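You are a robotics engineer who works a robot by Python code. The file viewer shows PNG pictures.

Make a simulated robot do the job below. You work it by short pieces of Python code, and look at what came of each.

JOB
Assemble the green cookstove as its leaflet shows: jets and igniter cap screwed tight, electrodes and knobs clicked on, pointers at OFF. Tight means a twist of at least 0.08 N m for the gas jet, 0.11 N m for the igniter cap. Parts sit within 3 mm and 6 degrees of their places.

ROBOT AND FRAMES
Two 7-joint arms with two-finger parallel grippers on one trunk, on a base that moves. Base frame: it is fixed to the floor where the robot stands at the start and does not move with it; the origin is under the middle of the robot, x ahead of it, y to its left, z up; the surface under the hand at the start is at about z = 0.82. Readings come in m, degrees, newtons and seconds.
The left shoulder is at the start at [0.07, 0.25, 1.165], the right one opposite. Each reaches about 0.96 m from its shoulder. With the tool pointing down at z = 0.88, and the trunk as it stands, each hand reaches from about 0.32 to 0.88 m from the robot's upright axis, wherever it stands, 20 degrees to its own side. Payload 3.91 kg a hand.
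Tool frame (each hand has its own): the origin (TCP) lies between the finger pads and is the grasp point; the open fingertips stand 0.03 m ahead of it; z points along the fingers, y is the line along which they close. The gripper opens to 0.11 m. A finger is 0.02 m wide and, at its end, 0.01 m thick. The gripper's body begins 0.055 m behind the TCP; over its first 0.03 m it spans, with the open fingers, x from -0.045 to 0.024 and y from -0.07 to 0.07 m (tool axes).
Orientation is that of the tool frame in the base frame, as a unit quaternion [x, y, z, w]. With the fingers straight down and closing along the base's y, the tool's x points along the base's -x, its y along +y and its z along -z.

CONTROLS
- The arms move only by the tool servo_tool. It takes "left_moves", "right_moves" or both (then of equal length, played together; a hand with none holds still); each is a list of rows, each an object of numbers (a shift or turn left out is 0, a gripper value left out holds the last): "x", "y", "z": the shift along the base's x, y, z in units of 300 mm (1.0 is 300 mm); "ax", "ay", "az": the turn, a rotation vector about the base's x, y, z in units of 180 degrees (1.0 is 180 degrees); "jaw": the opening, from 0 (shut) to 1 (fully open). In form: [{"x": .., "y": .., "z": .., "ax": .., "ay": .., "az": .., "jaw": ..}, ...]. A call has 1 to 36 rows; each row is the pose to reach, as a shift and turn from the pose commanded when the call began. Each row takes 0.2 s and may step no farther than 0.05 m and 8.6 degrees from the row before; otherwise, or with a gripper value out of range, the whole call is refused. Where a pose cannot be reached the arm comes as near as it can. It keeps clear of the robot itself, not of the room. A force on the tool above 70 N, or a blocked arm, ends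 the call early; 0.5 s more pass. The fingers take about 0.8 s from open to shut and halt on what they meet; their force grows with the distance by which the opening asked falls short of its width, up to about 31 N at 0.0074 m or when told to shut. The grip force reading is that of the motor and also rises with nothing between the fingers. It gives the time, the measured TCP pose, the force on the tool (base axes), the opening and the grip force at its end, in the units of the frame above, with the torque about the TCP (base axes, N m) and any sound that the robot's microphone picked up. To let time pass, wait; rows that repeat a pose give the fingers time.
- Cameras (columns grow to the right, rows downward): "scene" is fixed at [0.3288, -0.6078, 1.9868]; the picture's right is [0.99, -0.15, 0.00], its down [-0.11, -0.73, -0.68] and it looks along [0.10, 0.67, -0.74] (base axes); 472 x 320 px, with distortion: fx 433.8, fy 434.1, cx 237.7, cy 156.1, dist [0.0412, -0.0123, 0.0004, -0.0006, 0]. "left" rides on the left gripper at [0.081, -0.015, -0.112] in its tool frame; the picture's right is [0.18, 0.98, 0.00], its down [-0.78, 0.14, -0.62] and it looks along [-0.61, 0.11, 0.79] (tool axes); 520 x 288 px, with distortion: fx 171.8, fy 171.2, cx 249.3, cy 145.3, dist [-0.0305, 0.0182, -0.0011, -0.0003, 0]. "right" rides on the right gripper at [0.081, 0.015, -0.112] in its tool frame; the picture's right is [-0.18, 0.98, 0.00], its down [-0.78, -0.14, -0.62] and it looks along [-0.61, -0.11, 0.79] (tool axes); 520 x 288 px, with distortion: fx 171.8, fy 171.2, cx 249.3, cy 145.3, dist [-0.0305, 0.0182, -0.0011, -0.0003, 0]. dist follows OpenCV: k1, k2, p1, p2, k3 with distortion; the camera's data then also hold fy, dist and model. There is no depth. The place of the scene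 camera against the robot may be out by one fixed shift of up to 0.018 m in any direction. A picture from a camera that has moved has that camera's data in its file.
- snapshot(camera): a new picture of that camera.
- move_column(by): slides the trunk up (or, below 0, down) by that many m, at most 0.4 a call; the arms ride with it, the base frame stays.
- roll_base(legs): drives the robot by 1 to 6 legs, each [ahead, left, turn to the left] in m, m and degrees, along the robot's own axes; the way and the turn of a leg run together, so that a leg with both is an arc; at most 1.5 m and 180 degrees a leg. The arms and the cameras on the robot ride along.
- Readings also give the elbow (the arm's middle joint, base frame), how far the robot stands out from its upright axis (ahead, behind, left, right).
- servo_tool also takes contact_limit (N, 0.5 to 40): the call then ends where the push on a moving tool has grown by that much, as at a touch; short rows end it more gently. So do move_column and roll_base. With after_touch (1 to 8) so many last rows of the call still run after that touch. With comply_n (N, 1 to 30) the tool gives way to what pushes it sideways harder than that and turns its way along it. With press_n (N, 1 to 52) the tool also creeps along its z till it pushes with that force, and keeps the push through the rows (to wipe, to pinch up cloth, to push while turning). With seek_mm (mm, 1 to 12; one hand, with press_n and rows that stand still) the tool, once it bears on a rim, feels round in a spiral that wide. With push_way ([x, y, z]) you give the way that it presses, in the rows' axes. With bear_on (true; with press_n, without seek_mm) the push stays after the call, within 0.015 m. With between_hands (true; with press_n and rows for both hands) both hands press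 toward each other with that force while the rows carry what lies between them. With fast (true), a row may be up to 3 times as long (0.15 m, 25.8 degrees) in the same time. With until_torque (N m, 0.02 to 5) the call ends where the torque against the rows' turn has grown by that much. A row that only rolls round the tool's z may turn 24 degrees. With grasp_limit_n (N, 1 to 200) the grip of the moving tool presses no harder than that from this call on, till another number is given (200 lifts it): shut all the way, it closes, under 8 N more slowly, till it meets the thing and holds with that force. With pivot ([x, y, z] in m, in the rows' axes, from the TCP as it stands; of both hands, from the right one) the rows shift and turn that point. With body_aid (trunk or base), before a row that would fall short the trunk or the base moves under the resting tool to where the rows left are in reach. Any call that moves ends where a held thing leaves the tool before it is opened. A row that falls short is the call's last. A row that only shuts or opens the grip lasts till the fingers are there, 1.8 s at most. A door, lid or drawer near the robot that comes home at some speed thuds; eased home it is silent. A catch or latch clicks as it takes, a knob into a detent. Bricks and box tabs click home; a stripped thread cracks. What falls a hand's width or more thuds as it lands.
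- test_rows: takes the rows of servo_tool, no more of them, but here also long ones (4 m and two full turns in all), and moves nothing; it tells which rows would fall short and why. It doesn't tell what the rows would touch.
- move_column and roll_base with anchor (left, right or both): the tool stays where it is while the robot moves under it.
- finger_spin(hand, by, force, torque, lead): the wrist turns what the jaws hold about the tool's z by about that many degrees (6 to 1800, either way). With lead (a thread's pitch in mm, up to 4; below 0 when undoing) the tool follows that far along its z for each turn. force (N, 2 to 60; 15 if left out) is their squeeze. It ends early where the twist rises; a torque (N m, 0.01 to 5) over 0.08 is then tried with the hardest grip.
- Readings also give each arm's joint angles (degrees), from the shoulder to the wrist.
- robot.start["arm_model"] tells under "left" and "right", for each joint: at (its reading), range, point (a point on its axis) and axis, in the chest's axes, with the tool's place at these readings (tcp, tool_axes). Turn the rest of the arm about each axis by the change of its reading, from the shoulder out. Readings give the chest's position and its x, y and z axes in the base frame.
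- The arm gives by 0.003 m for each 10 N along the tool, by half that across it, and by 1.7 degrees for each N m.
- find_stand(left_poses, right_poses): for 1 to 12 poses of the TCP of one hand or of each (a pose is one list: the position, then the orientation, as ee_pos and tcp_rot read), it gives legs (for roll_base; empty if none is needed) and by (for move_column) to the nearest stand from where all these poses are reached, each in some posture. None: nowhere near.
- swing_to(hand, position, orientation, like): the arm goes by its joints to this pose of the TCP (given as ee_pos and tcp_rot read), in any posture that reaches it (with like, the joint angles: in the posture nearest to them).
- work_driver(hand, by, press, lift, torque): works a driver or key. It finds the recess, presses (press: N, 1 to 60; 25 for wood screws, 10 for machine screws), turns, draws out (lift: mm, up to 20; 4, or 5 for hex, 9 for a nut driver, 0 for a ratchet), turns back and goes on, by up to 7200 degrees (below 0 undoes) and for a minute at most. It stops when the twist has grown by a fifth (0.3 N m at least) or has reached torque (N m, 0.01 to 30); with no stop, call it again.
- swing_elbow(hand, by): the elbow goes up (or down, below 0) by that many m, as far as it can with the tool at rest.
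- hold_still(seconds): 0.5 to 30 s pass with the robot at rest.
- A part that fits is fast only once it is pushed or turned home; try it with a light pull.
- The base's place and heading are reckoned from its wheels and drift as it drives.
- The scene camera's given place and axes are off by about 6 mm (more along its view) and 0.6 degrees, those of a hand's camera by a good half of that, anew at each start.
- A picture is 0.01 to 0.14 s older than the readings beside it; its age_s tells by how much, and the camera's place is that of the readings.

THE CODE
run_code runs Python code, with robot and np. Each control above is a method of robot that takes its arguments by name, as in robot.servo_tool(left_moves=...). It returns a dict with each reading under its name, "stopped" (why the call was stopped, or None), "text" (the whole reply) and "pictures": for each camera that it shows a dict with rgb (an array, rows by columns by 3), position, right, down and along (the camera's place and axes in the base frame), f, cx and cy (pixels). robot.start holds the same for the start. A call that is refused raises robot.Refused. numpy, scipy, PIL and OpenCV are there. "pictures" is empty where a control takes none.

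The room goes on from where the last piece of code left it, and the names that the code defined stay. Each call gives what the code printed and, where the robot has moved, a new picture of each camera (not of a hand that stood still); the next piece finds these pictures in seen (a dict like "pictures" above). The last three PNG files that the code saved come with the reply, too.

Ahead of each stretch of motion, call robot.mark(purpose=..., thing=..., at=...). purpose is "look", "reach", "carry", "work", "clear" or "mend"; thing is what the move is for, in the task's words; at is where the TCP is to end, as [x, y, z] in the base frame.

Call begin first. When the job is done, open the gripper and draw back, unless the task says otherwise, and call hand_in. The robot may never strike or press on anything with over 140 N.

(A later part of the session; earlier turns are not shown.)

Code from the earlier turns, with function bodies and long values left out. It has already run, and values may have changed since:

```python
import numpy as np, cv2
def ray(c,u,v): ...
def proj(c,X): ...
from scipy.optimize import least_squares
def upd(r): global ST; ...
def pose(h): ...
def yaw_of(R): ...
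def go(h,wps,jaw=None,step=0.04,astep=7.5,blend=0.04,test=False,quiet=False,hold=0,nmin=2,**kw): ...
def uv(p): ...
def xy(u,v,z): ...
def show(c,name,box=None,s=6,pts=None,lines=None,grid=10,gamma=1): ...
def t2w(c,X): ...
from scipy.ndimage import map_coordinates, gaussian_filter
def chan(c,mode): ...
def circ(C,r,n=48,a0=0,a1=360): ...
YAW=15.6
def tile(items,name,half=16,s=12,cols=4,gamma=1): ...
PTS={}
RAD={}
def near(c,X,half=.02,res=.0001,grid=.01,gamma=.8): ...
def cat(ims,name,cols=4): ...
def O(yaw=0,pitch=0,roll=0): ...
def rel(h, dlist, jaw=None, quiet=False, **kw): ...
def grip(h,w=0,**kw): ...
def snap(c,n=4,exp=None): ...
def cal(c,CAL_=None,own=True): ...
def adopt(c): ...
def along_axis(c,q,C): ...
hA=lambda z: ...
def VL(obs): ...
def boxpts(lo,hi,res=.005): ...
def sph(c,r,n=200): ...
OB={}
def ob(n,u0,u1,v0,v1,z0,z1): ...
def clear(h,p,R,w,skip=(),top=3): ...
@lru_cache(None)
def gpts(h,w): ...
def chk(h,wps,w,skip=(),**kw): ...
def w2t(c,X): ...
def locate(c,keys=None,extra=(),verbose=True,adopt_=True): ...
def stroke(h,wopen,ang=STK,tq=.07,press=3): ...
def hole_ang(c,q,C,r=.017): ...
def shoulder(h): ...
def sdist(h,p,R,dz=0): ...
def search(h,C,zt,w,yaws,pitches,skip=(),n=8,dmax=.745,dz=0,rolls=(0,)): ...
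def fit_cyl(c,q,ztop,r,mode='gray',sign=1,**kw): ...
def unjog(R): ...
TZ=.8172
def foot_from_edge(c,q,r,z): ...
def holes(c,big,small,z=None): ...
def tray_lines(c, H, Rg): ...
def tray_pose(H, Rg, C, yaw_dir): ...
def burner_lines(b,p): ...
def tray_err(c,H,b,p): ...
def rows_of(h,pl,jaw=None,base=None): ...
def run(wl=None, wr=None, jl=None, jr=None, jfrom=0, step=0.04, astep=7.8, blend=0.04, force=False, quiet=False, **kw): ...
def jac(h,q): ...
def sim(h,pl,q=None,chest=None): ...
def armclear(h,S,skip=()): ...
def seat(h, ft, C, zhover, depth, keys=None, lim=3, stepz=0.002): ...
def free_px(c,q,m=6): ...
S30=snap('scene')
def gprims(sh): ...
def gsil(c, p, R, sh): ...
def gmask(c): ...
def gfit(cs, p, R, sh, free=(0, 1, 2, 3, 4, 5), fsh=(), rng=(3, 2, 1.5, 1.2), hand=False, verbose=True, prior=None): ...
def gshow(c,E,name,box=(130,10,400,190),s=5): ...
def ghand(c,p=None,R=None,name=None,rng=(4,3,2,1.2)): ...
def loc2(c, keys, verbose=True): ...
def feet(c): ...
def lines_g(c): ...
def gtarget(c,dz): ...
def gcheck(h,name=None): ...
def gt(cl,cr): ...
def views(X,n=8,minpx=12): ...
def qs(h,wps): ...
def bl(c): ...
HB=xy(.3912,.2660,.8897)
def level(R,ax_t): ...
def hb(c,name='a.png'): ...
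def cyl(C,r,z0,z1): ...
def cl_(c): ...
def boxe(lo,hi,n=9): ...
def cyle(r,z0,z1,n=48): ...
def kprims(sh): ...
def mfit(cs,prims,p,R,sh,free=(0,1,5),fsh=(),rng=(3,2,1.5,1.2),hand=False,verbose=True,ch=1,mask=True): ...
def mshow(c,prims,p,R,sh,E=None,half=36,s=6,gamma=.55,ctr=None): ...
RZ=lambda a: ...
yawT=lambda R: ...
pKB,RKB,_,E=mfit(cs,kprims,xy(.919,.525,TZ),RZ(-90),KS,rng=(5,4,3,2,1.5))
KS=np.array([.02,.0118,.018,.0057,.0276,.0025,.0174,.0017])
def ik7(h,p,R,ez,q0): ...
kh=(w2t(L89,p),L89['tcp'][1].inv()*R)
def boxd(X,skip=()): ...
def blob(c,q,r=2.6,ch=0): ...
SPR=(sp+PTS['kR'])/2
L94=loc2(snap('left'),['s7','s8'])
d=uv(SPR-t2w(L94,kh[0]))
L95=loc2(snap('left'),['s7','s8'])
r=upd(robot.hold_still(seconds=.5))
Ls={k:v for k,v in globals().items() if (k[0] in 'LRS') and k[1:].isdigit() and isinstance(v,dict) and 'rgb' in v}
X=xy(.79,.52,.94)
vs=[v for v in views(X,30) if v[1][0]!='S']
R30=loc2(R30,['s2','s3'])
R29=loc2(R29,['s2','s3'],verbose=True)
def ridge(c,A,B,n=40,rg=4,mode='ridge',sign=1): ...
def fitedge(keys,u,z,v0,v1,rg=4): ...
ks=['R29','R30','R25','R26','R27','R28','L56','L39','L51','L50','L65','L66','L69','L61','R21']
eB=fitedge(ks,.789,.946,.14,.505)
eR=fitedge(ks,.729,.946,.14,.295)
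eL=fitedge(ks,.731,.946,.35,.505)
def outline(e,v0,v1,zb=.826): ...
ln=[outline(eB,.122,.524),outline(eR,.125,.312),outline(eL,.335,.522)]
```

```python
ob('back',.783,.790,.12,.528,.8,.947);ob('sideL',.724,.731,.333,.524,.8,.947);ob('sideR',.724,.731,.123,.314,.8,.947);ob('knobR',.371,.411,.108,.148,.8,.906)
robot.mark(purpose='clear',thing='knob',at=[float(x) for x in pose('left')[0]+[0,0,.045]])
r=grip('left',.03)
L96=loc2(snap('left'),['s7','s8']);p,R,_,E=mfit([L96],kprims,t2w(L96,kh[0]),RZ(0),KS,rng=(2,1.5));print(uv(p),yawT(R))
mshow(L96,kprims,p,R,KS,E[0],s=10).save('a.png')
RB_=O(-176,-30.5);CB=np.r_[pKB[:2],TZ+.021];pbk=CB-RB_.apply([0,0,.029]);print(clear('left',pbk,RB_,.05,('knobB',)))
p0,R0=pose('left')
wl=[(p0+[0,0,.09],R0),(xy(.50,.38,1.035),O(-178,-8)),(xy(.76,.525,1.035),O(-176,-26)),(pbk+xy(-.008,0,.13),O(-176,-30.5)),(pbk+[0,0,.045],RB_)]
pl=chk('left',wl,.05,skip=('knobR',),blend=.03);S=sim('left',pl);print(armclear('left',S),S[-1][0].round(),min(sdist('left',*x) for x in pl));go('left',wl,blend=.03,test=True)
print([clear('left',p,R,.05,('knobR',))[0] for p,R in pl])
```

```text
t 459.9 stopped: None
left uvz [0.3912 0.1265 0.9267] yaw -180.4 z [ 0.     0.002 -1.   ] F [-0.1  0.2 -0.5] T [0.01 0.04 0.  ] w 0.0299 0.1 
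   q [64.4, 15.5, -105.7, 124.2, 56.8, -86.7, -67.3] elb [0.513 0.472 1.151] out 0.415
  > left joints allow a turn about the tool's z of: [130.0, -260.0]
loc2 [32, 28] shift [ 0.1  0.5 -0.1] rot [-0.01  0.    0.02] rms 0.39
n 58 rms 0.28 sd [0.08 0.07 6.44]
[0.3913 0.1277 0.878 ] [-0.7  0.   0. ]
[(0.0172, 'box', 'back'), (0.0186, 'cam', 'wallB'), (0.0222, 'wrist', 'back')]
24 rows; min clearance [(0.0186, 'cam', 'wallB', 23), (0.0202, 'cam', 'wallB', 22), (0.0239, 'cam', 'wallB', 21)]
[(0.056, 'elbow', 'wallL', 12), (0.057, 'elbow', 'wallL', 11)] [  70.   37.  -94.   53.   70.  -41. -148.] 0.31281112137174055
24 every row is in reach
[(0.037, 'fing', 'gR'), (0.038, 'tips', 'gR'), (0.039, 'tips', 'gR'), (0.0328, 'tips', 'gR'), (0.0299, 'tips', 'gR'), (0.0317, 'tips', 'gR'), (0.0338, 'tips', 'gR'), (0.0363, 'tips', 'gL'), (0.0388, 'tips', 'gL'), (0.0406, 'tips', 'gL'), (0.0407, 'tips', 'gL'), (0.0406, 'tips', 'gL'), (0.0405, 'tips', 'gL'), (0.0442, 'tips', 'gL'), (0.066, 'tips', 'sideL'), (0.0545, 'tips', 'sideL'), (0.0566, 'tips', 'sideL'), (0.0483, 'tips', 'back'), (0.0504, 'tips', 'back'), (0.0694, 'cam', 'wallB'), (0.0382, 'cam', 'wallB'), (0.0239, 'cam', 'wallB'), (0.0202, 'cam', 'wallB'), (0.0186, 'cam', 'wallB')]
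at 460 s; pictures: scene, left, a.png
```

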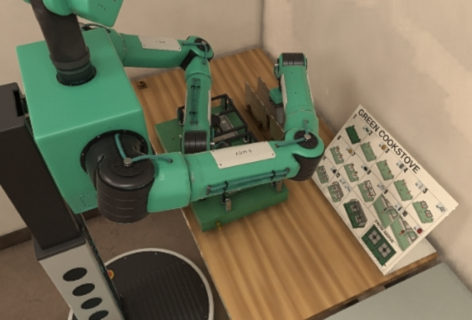

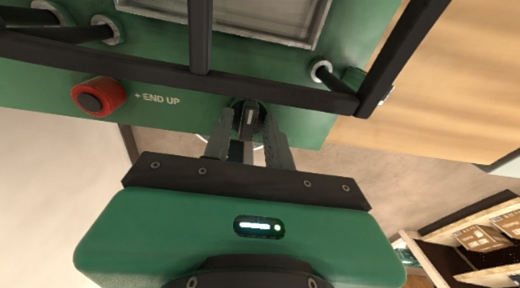

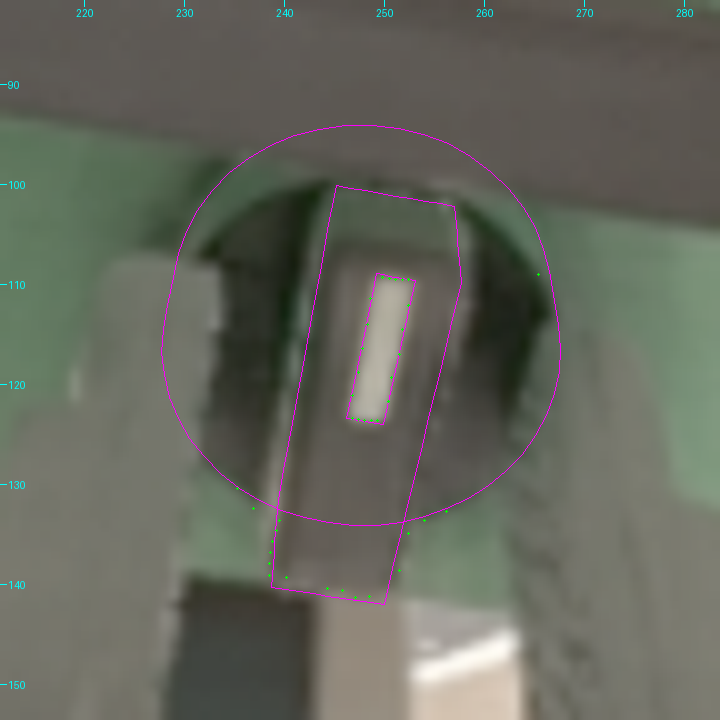

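```python
wl=[(p0+[0,0,.09],R0),(xy(.50,.38,1.035),O(-178,-8)),(xy(.76,.525,1.035),O(-176,-26)),(pbk+xy(-.02,0,.135),O(-176,-30.5)),(pbk+xy(-.008,0,.05),RB_)]
pl=chk('left',wl,.052,skip=('knobR',),blend=.03)
robot.mark(purpose='reach',thing='knob',at=[float(x) for x in wl[-1][0]])
r=run(wl,jl=.052,jfrom=6,blend=.03)
L97=snap('left');S32=snap('scene')
p,R,_,E=mfit([L97],kprims,pKB,RKB,KS,rng=(4,3,2,1.5));print(uv(p),yawT(R),w2t(L97,p))
mshow(L97,kprims,p,R,KS,E[0],s=10).save('a.png');show(L97,'b.png',s=3,grid=20,lines=[outline(eB,.122,.526)])
G=gpts('left',.052);show(S32,'c.png',(220,10,340,130),8,pts=t2w(L97,G['cam'][::3]))
```

```text
24 rows; min clearance [(0.0266, 'cam', 'wallB', 23), (0.029, 'cam', 'wallB', 22), (0.0298, 'tips', 'gR', 4)]
t 465.8 stopped: None
left uvz [0.8988 0.526  0.9132] yaw -175.9 z [ 0.509  0.034 -0.86 ] F [0.  0.  0.5] T [ 0.    0.   -0.03] w 0.052 0.1 
   q [71.0, 39.4, -94.3, 58.9, 66.6, -41.6, -143.9] elb [0.468 0.622 1.22 ] out 0.56
  > left joints allow a turn about the tool's z of: [30.0, -360.0]
n 87 rms 0.19 sd [0.06 0.08 8.31]
[0.9206 0.5269 0.8172] [-89.27   0.     0.  ] [-0.0305  0.0006  0.0935]
at 466 s; pictures: scene, left, a.png, b.png, c.png
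```

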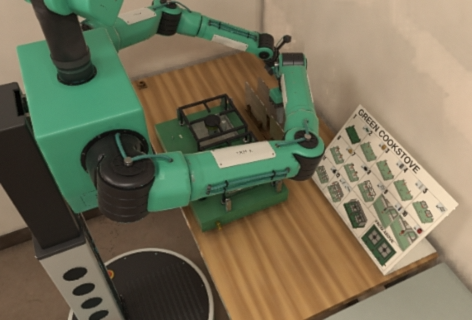

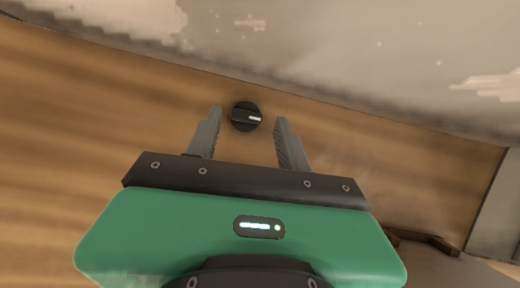

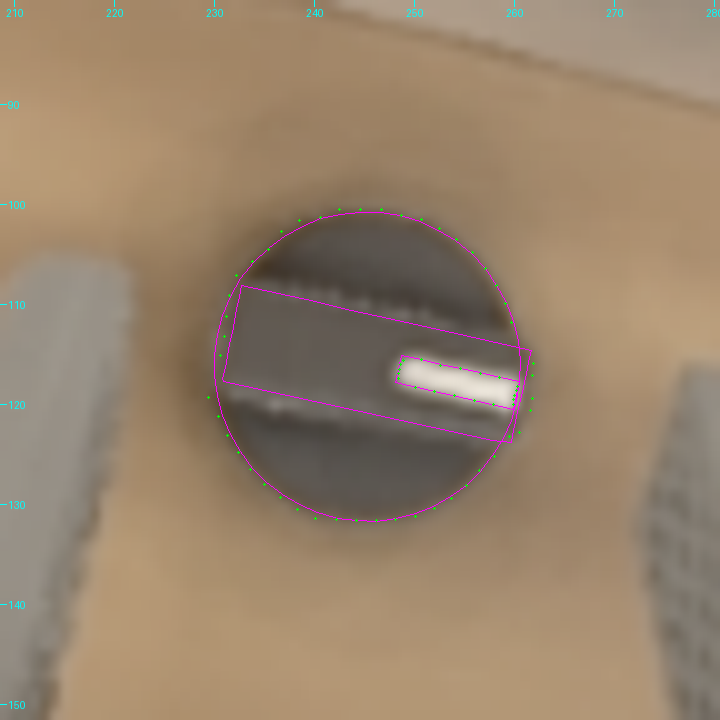

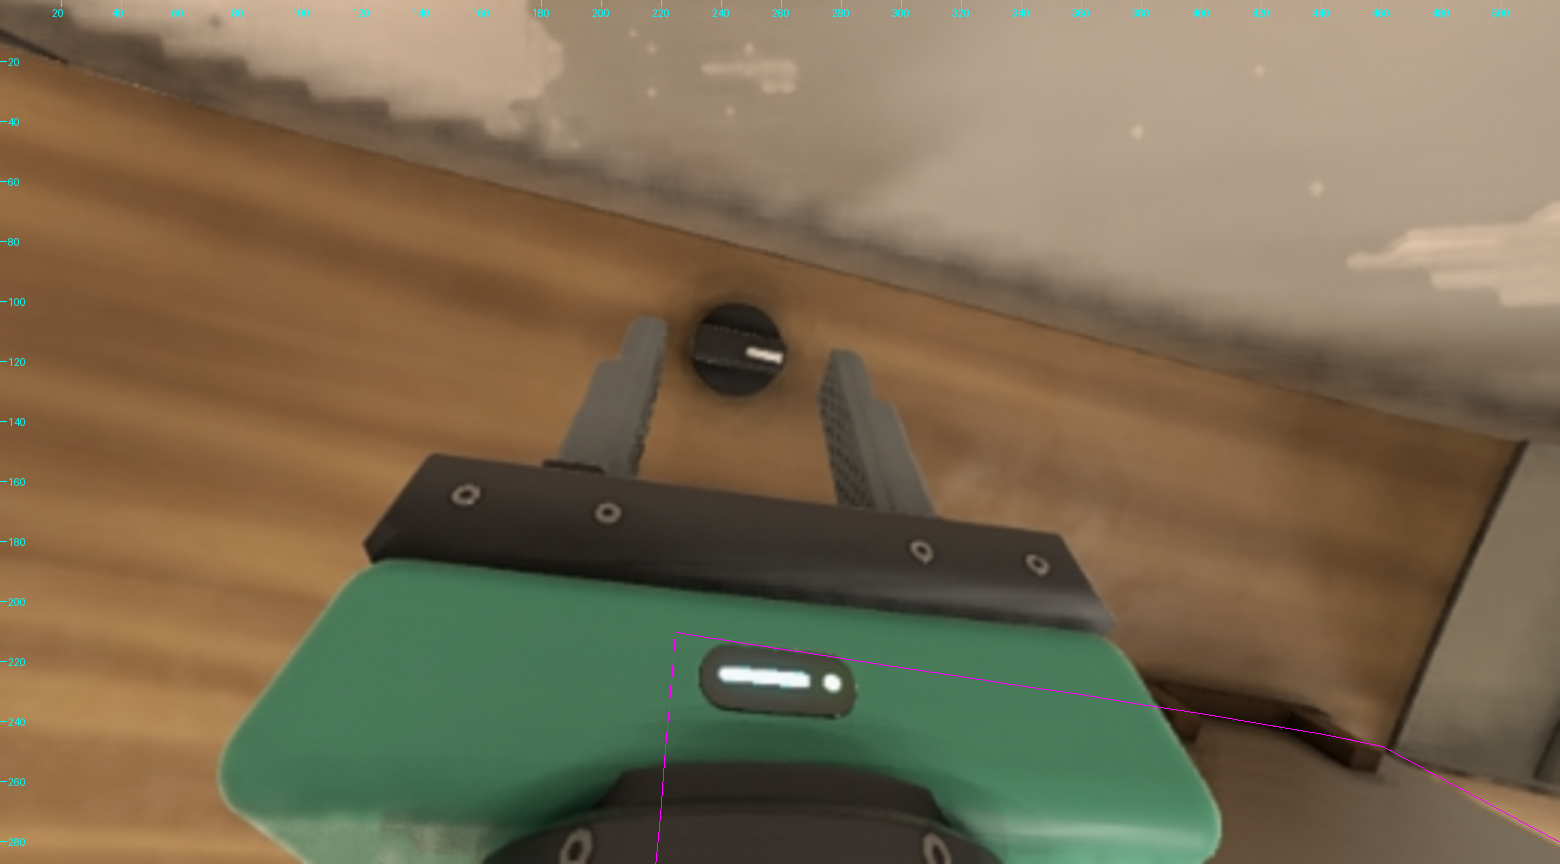

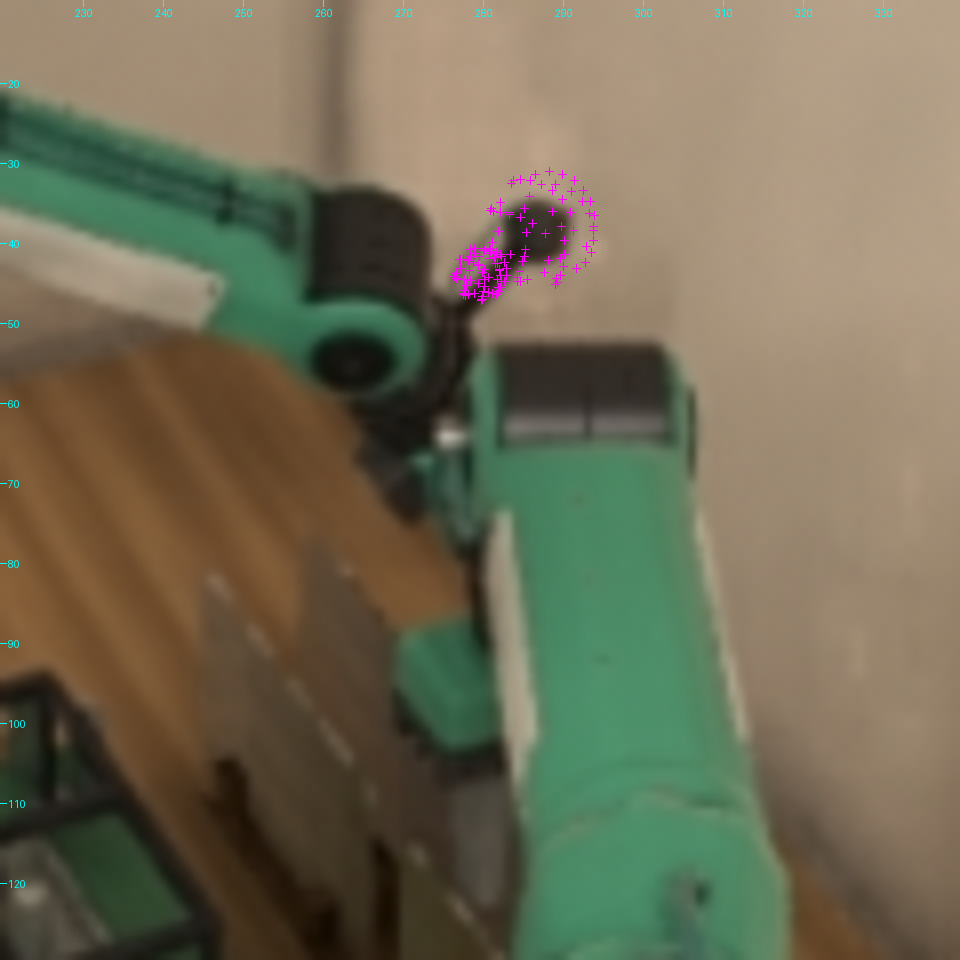

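```python
pKB2,RKB2=p,R;RB_=O(-179.2,-26.5);CB=np.r_[p[:2],TZ+.0212];pbk=CB-RB_.apply([0,0,.029]);print(clear('left',pbk,RB_,.052,('knobB',)))
robot.mark(purpose='reach',thing='knob',at=[float(x) for x in pbk])
r=run([(pbk+[0,0,.012],RB_),(pbk,RB_)],step=.012,contact_limit=5)
L98=snap('left')
p,R,_,E=mfit([L98],kprims,pKB2,RKB2,KS,rng=(3,2,1.5));print(uv(p),yawT(R),w2t(L98,p+[0,0,.0212]))
mshow(L98,kprims,p,R,KS,E[0],s=10).save('a.png')
```

```text
[(0.007, 'cam', 'wallB'), (0.0243, 'box', 'back'), (0.0321, 'wrist', 'back')]
t 468.3 stopped: None
left uvz [0.9059 0.5272 0.865 ] yaw -178.9 z [ 0.449  0.011 -0.894] F [ 0.6 -0.3 -0.1] T [ 0.02  0.01 -0.03] w 0.052 0.1 
   q [67.1, 32.9, -91.8, 45.6, 75.4, -40.8, -158.7] elb [0.487 0.587 1.192] out 0.52
  > left joints allow a turn about the tool's z of: [10.0, -340.0]
n 85 rms 0.25 sd [0.07 0.07 8.03]
[0.92   0.5273 0.8172] [-88.91   0.     0.  ] [-0.0001  0.0001  0.0288]
at 468 s; pictures: scene, left, a.png
```

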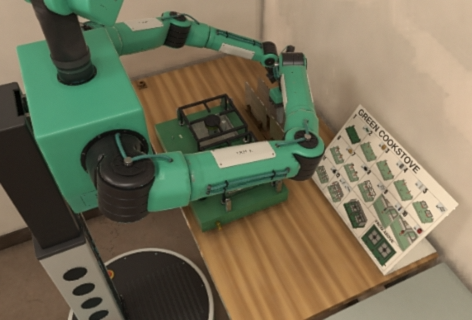

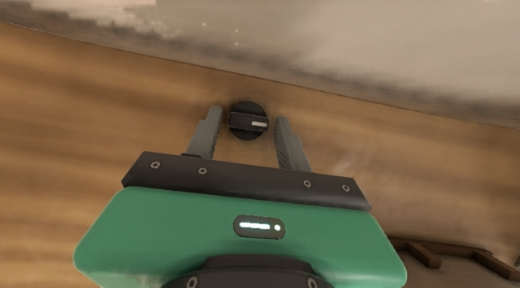

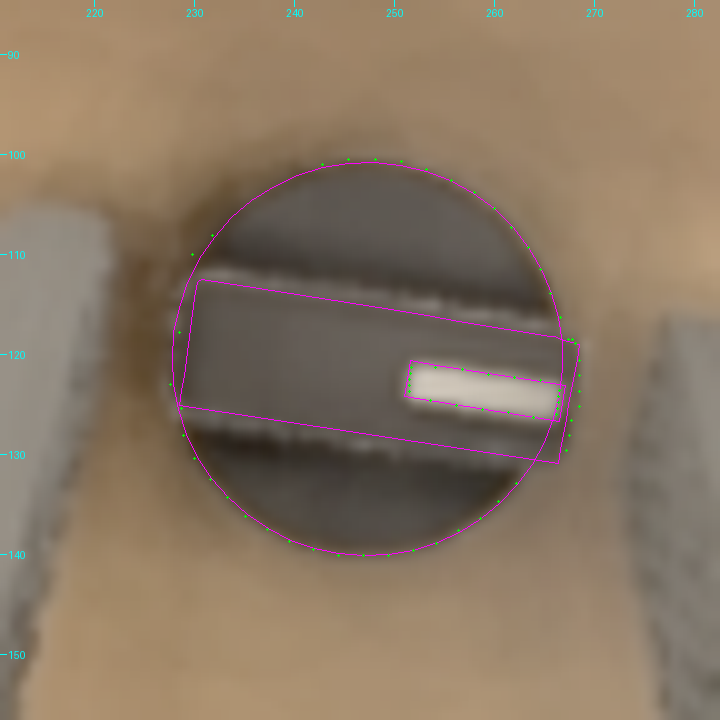

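```python
r=grip('left',0,grasp_limit_n=25)
L99=snap('left')
p,R,_,E=mfit([L99],kprims,p,R,KS,rng=(3,2,1.5));print(uv(p),yawT(R),w2t(L99,p))
kh=(w2t(L99,p),L99['tcp'][1].inv()*R)
mshow(L99,kprims,p,R,KS,E[0],s=10).save('a.png')
OB.pop('knobB',None)
p0,R0=pose('left');Rk=RZ(0)*kh[1].inv();pk=PTS['kL']+[0,0,.008]-Rk.apply(kh[0]);print(uv(pk),yaw_of(Rk)-YAW)
print('seated',clear('left',pk-[0,0,.0195],Rk,.036,top=4))
wl=[(p0+xy(-.006,0,.09),R0),(xy(.85,.53,1.03),O(-172,-26)),(xy(.62,.45,1.04),O(-125,-24)),(xy(.385,.385,1.035),O(-90,-24)),(pk,Rk)]
pl=chk('left',wl,.036,blend=.03);S=sim('left',pl);print(armclear('left',S),S[-1][0].round(),[round(sdist('left',*x),3) for x in pl[-8:]])
print([min(boxd(q+Rq.apply(kh[0])+.02*np.array([np.cos(t),np.sin(t),0])) for t in np.arange(8)*np.pi/4) for q,Rq in pl])
go('left',wl,blend=.03,test=True)
```

```text
t 469.3 stopped: None
left uvz [0.9059 0.5268 0.8649] yaw -179.4 z [ 0.444  0.004 -0.896] F [-0.1 -0.3  0.2] T [-0.    0.02  0.  ] w 0.0379 22.5 
   q [67.0, 32.9, -91.6, 45.5, 75.9, -40.9, -159.8] elb [0.485 0.583 1.187] out 0.519
  > left joints allow a turn about the tool's z of: [10.0, -340.0]
n 54 rms 0.17 sd [0.05 0.06 7.63]
[0.9195 0.5262 0.8172] [-88.57   0.     0.  ] [-0.0103  0.0004  0.0481]
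[0.3897 0.3911 0.9447] -90.89035834015846
seated [(0.0028, 'rail', 'gL'), (0.0152, 'tips', 'stove'), (0.0156, 'fing', 'gL'), (0.0184, 'body', 'gL')]
21 rows; min clearance [(0.0087, 'cam', 'wallB', 0), (0.0112, 'cam', 'wallB', 1), (0.0156, 'fing', 'gL', 20)]
[(0.073, 'fore', 'back', 0), (0.084, 'elbow', 'wallL', 10)] [  58.   49. -102.  138.   50. -109.    4.] [np.float64(0.357), np.float64(0.33), np.float64(0.305), np.float64(0.281), np.float64(0.266), np.float64(0.276), np.float64(0.301), np.float64(0.313)]
[(0.0276, 'wallB'), (0.0302, 'wallB'), (0.0386, 'wallB'), (0.0583, 'wallB'), (0.0611, 'back'), (0.0433, 'back'), (0.038, 'back'), (0.0395, 'back'), (0.0409, 'sideL'), (0.0453, 'sideL'), (0.0324, 'gL'), (0.0315, 'gL'), (0.0309, 'gL'), (0.0301, 'gL'), (0.0294, 'gL'), (0.0286, 'gL'), (0.0278, 'gL'), (0.0332, 'gL'), (0.033, 'gL'), (0.031, 'gL'), (0.0211, 'stove')]
21 left hand would fall short: row 18 (row 18: joint 4 at its end (1 is at the shoulder); short by 0.023 m and 4.0 degrees; another posture of the arm reaches the last pose; with body_aid the robot looks for a place from which the rows are in reach)
at 469 s; pictures: scene, left, a.png
```

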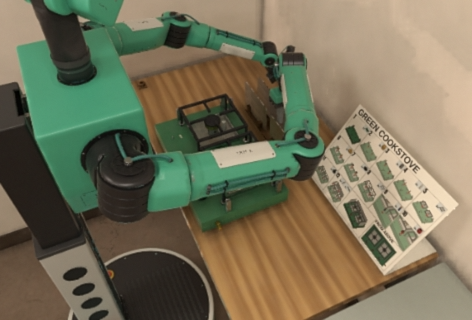

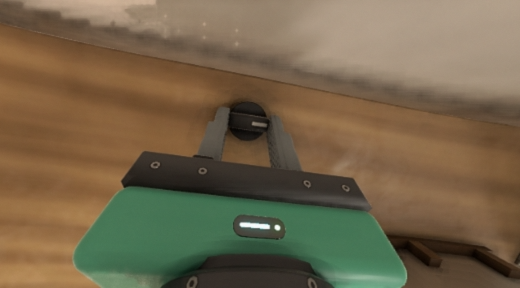

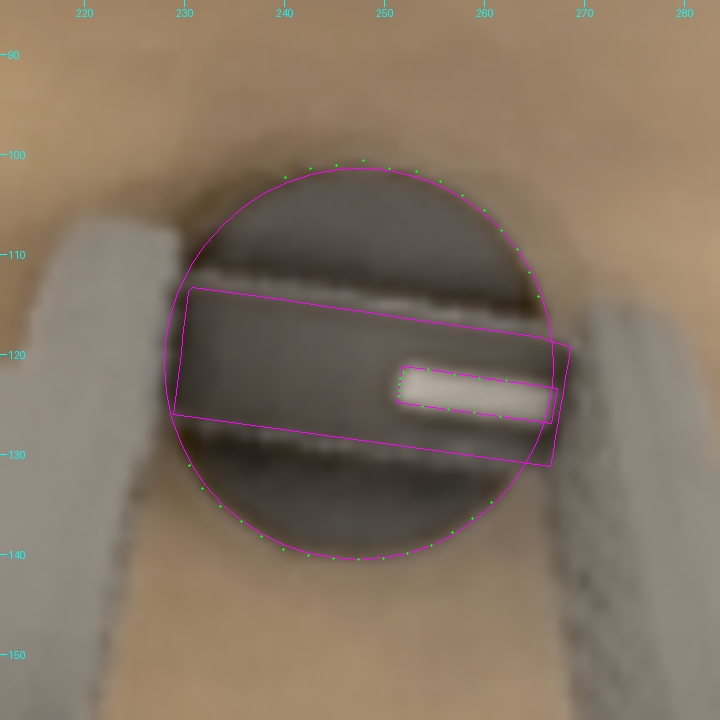

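```python
KS=np.array([.0202,.0118,.0188,.0066,.0278,.0025,.0178,.0017])
p,R,sh,E=mfit([L99],kprims,p,R,KS,fsh=(0,5),rng=(2,1.5));print(uv(p),yawT(R),w2t(L99,p),sh)
kh=(w2t(L99,p),L99['tcp'][1].inv()*R);KS=sh
Rk=RZ(0)*kh[1].inv();pk=PTS['kL']+[0,0,.006]-Rk.apply(kh[0])
wl=[(p0+xy(-.008,0,.09),R0),(xy(.85,.53,1.03),O(-172,-26)),(xy(.62,.43,1.04),O(-125,-26)),(xy(.388,.335,1.028),O(-91,-28)),(pk+xy(0,-.008,.02),Rk),(pk,Rk)]
pl=chk('left',wl,.038,blend=.03);print([round(sdist('left',*x),3) for x in pl[-8:]])
cl=[min(boxd(q+Rq.apply(kh[0])+.02*np.array([np.cos(t),np.sin(t),0])) for t in np.arange(8)*np.pi/4) for q,Rq in pl];print(min(cl));assert min(cl)[0]>.015
robot.mark(purpose='carry',thing='knob',at=[float(x) for x in pk])
r=run(wl,blend=.03)
L100=snap('left');show(L100,'a.png',s=3,grid=20,lines=[circ(PTS[k],RAD[k],24) for k in('s5','s6','s7')]+cyl(HB,.015,.878,.904))
```

```text
n 54 rms 0.10 sd [0.06 0.03 4.34 0.03 0.07]
[0.9196 0.5266 0.8172] [-89.08   0.     0.  ] [-0.0102 -0.      0.0481] [0.0202 0.0118 0.0188 0.0066 0.0278 0.003  0.0178 0.0017]
21 rows; min clearance [(0.0092, 'cam', 'wallB', 0), (0.0126, 'cam', 'wallB', 1), (0.0143, 'fing', 'gL', 19)]
[np.float64(0.356), np.float64(0.335), np.float64(0.316), np.float64(0.3), np.float64(0.292), np.float64(0.295), np.float64(0.307), np.float64(0.315)]
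(0.0191, 'stove')
t 474.7 stopped: None
left uvz [0.3923 0.3914 0.9427] yaw -90.3 z [ 0.001  0.445 -0.896] F [-0.5 -0.8 -1. ] T [-0.01  0.02  0.  ] w 0.0379 22.8 
   q [79.0, 41.7, -126.2, 137.7, 57.2, -95.0, 15.0] elb [0.467 0.639 1.255] out 0.588
  > left joints allow a turn about the tool's z of: [190.0, -170.0]
at 475 s; pictures: scene, left, a.png
```

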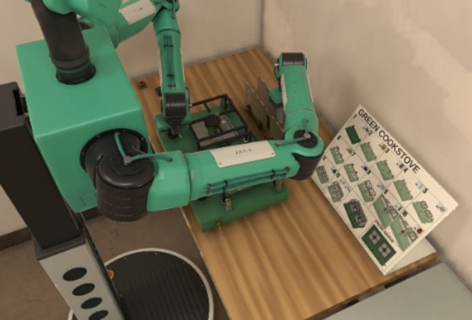

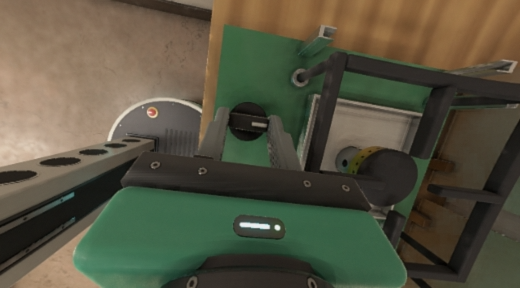

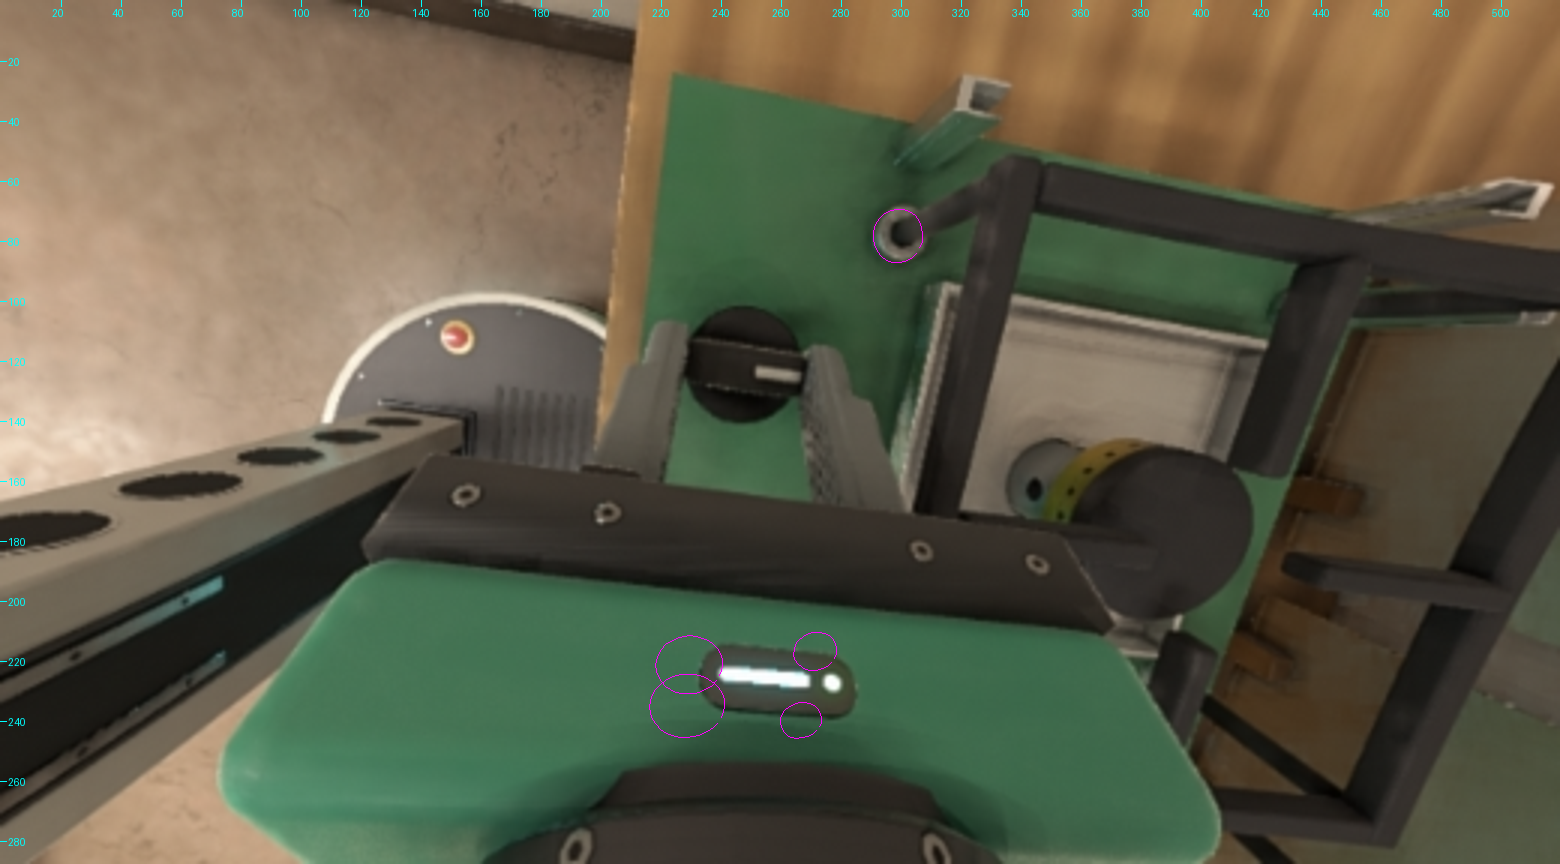

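```python
L100=loc2(L100,['s5'])
p,R,_,E=mfit([L100],kprims,*kh,KS,hand=True,free=(0,1,3,5),rng=(2,1.5));print(p,kh[0],yawT(L100['tcp'][1]*R),yawT(L100['tcp'][1]*kh[1]))
print(uv(t2w(L100,kh[0])-PTS['kL'])*1000,uv(t2w(L100,p)-PTS['kL'])*1000)
cat([mshow(L100,kprims,t2w(L100,kh[0]),L100['tcp'][1]*kh[1],KS,E[0],half=28,s=12),show(L100,None,(285,63,315,93),22,lines=[circ(PTS['s5'],.0096,32)],gamma=.7)],'a.png',2)
```

```text
loc2 [37] shift [-1.1 -1.4 -0.4] rot [-0.01  0.01  0.  ] rms 0.14
n 59 rms 0.12 sd [0.03 0.06 4.58 8.88]
[-0.0103 -0.      0.0481] [-0.0102 -0.      0.0481] [1.58 0.16 0.9 ] [0.05 0.17 0.01]
[0.8303 0.0738 5.5909] [ 0.833  -0.0179  5.5904]
at 475 s; pictures: a.png
```

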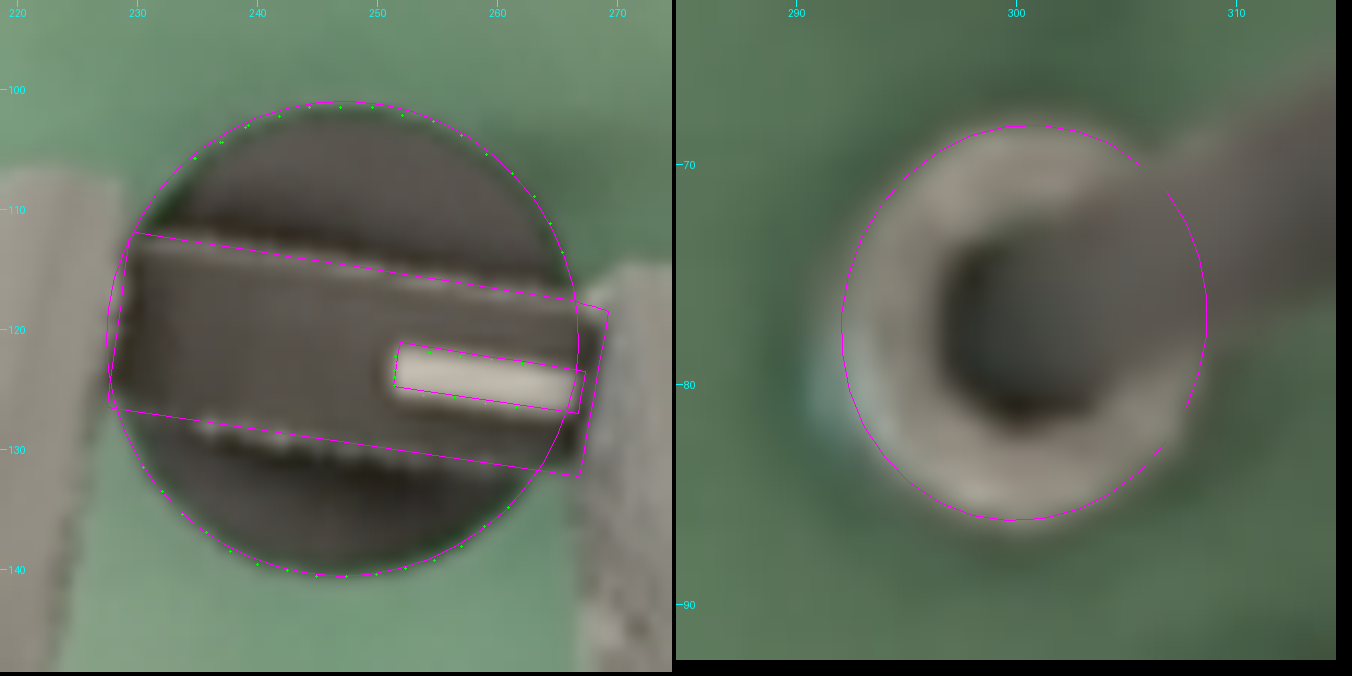

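```python
robot.mark(purpose='work',thing='knob',at=[float(x) for x in pose('left')[0]-[0,0,.017]])
r=rel('left',[(-.0008,0,-z) for z in(.002,.004,.006,.008,.010,.012,.014,.016,.018,.020)],contact_limit=5)
L101=loc2(snap('left'),['s5']);p,R,_,E=mfit([L101],kprims,*kh,KS,hand=True,free=(0,1,3,5),rng=(2,1.5));print(p,uv(t2w(L101,p)),yawT(L101['tcp'][1]*R))
print(clear('left',*L101['tcp'],.038))
```

```text
t 477.4 stopped: stopped in row 10 (left hand): the force on the tool changed by as much as was asked; the commanded pose now lies on the row's line, as far along as the tool got
left uvz [0.3895 0.3925 0.9243] yaw -90.2 z [-0.002  0.452 -0.892] F [-0.7  2.5 -2.2] T [-0.   -0.04  0.05] w 0.0379 22.7 
   q [77.1, 40.9, -127.0, 135.7, 55.2, -94.2, 15.1] elb [0.466 0.634 1.244] out 0.585
  > left joints allow a turn about the tool's z of: [190.0, -170.0]
  > heard: snap
  > stopped in row 10 (left hand): the force on the tool changed by as much as was asked; the commanded pose now lies on the row's line, as far along as the tool got
loc2 [19] shift [ 0.6 -1.4 -0. ] rot [-0.01 -0.   -0.02] rms 0.11
n 53 rms 0.12 sd [ 0.04  0.07  5.49 10.03]
[-0.0103 -0.      0.0481] [0.3906 0.4039 0.8763] [1.82 0.13 1.26]
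[(0.001, 'rail', 'gL'), (0.0137, 'fing', 'gL'), (0.0138, 'tips', 'stove')]
at 477 s; pictures: scene, left
```

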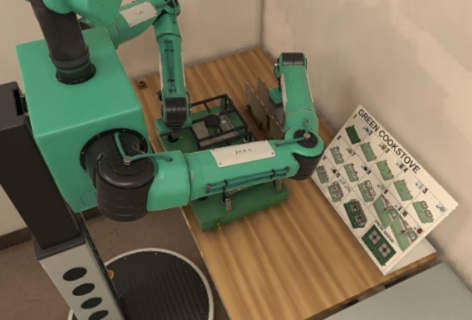

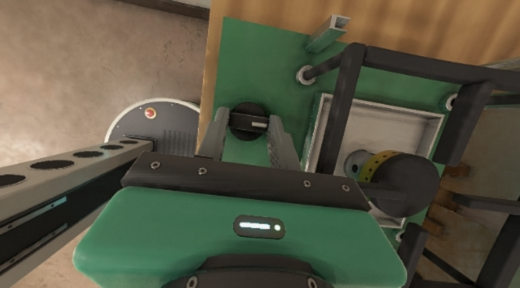

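```python
r=upd(robot.hold_still(seconds=.5));print(uv(r['left_mean force']),[l for l in r['text'].split('\n') if 'heard' in l])
robot.mark(purpose='clear',thing='knob',at=[float(x) for x in pose('left')[0]])
r=grip('left',.047)
L102=loc2(snap('left'),['s5']);p,R,_,E=mfit([L102],kprims,np.r_[PTS['kL'][:2],.877],RZ(0),KS,free=(0,1,5),rng=(2,1.5));print(uv(p),yawT(R))
ob('knobL',.37,.41,.383,.424,.8,.906)
Ls={k:v for k,v in globals().items() if (k[0] in 'LRS') and k[1:].isdigit() and isinstance(v,dict) and 'rgb' in v}
PO=dict(FL=(.447,.488),SL=(.619,.488),BL=(.643,.462),FR=(.447,.044),SR=(.619,.044),BR=(.643,.070))
VW={}
for n,(a,b) in PO.items():
    VW[n]=[v for v in views(xy(a,b,.926),60) if v[1][0]!='S'];print(n,[(x[0],x[1]) for x in VW[n][:24]])
for n,f in(('FL','a.png'),('SL','b.png'),('BL','c.png')):
    cat([near(Ls[k],xy(*PO[n],.926),half=.016,res=.00012,grid=.005) for a,k,q in VW[n][:18]],f,6)
```

```text
[-0.3947  1.896  -3.11  ] []
t 478.7 stopped: None
left uvz [0.39   0.3916 0.9251] yaw -90.3 z [-0.003  0.444 -0.896] F [ 0.4 -0.   0. ] T [-0.02 -0.02 -0.02] w 0.047 0.0 
   q [77.1, 41.2, -126.8, 135.9, 55.3, -94.0, 14.9] elb [0.466 0.639 1.246] out 0.586
  > left joints allow a turn about the tool's z of: [190.0, -170.0]
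loc2 [32] shift [ 0.2 -1.  -0.1] rot [-0.01 -0.   -0.01] rms 0.13
n 78 rms 0.29 sd [0.07 0.07 8.91]
[0.3907 0.4036 0.877 ] [-0.78  0.    0.  ]
FL [(3.34, 'L9'), (3.27, 'L10'), (2.7, 'L36'), (2.33, 'L35'), (2.08, 'L55'), (1.94, 'L34'), (1.79, 'L30'), (1.74, 'L54'), (1.65, 'L29'), (1.63, 'L62'), (1.62, 'L63'), (1.44, 'L43'), (1.41, 'L28'), (1.39, 'L64'), (1.36, 'L101'), (1.36, 'L102'), (1.23, 'L67'), (1.23, 'L68'), (1.23, 'L69'), (1.2, 'L100'), (1.18, 'L61'), (1.18, 'L60'), (1.16, 'L66'), (1.1, 'L42')]
SL [(7.02, 'L33'), (6.87, 'L32'), (2.91, 'L31'), (2.49, 'L13'), (2.42, 'L11'), (1.68, 'L52'), (1.64, 'L12'), (1.25, 'R26'), (1.24, 'L51'), (1.19, 'L100'), (1.15, 'L50'), (1.13, 'L18'), (1.13, 'R25'), (0.9, 'L1'), (0.86, 'L59'), (0.84, 'L58'), (0.68, 'L0'), (0.64, 'L2')]
BL [(3.08, 'L31'), (3.01, 'L13'), (1.85, 'L12'), (1.73, 'L11'), (1.56, 'L52'), (1.04, 'R27'), (1.04, 'R28'), (0.99, 'R26'), (0.97, 'L51'), (0.92, 'L50'), (0.92, 'R25'), (0.78, 'L1'), (0.75, 'L59'), (0.73, 'L58'), (0.62, 'L2'), (0.61, 'L0')]
FR [(2.84, 'R18'), (2.42, 'R8'), (2.01, 'R17'), (1.94, 'R20'), (1.94, 'R21'), (1.93, 'R16'), (1.89, 'L25'), (1.76, 'R15'), (1.73, 'L92'), (1.73, 'L95'), (1.73, 'L96'), (1.69, 'L19'), (1.69, 'L93'), (1.68, 'L24'), (1.67, 'L18'), (1.66, 'L47'), (1.57, 'L91'), (1.57, 'L94'), (1.47, 'L23'), (1.45, 'L46'), (1.32, 'R27'), (1.31, 'R28'), (1.24, 'R26'), (1.16, 'L51')]
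SR [(1.13, 'L87'), (1.1, 'L44'), (1.09, 'L21'), (1.06, 'L54'), (1.02, 'R23'), (1.01, 'R22'), (0.91, 'R24'), (0.79, 'R4'), (0.79, 'R20'), (0.79, 'R21'), (0.78, 'L0'), (0.72, 'R19'), (0.65, 'L1')]
BR [(2.89, 'L17'), (1.71, 'L16'), (1.29, 'L14'), (1.29, 'L15'), (1.17, 'L21'), (1.1, 'L44'), (1.06, 'L68'), (1.05, 'L67'), (1.05, 'L69'), (1.01, 'R23'), (1.0, 'L55'), (1.0, 'R22'), (1.0, 'L66'), (0.92, 'L65'), (0.9, 'R24'), (0.89, 'L54'), (0.78, 'R20'), (0.78, 'R21'), (0.76, 'R4'), (0.7, 'L0'), (0.7, 'R19')]
at 479 s; pictures: scene, left, a.png, b.png, c.png
```

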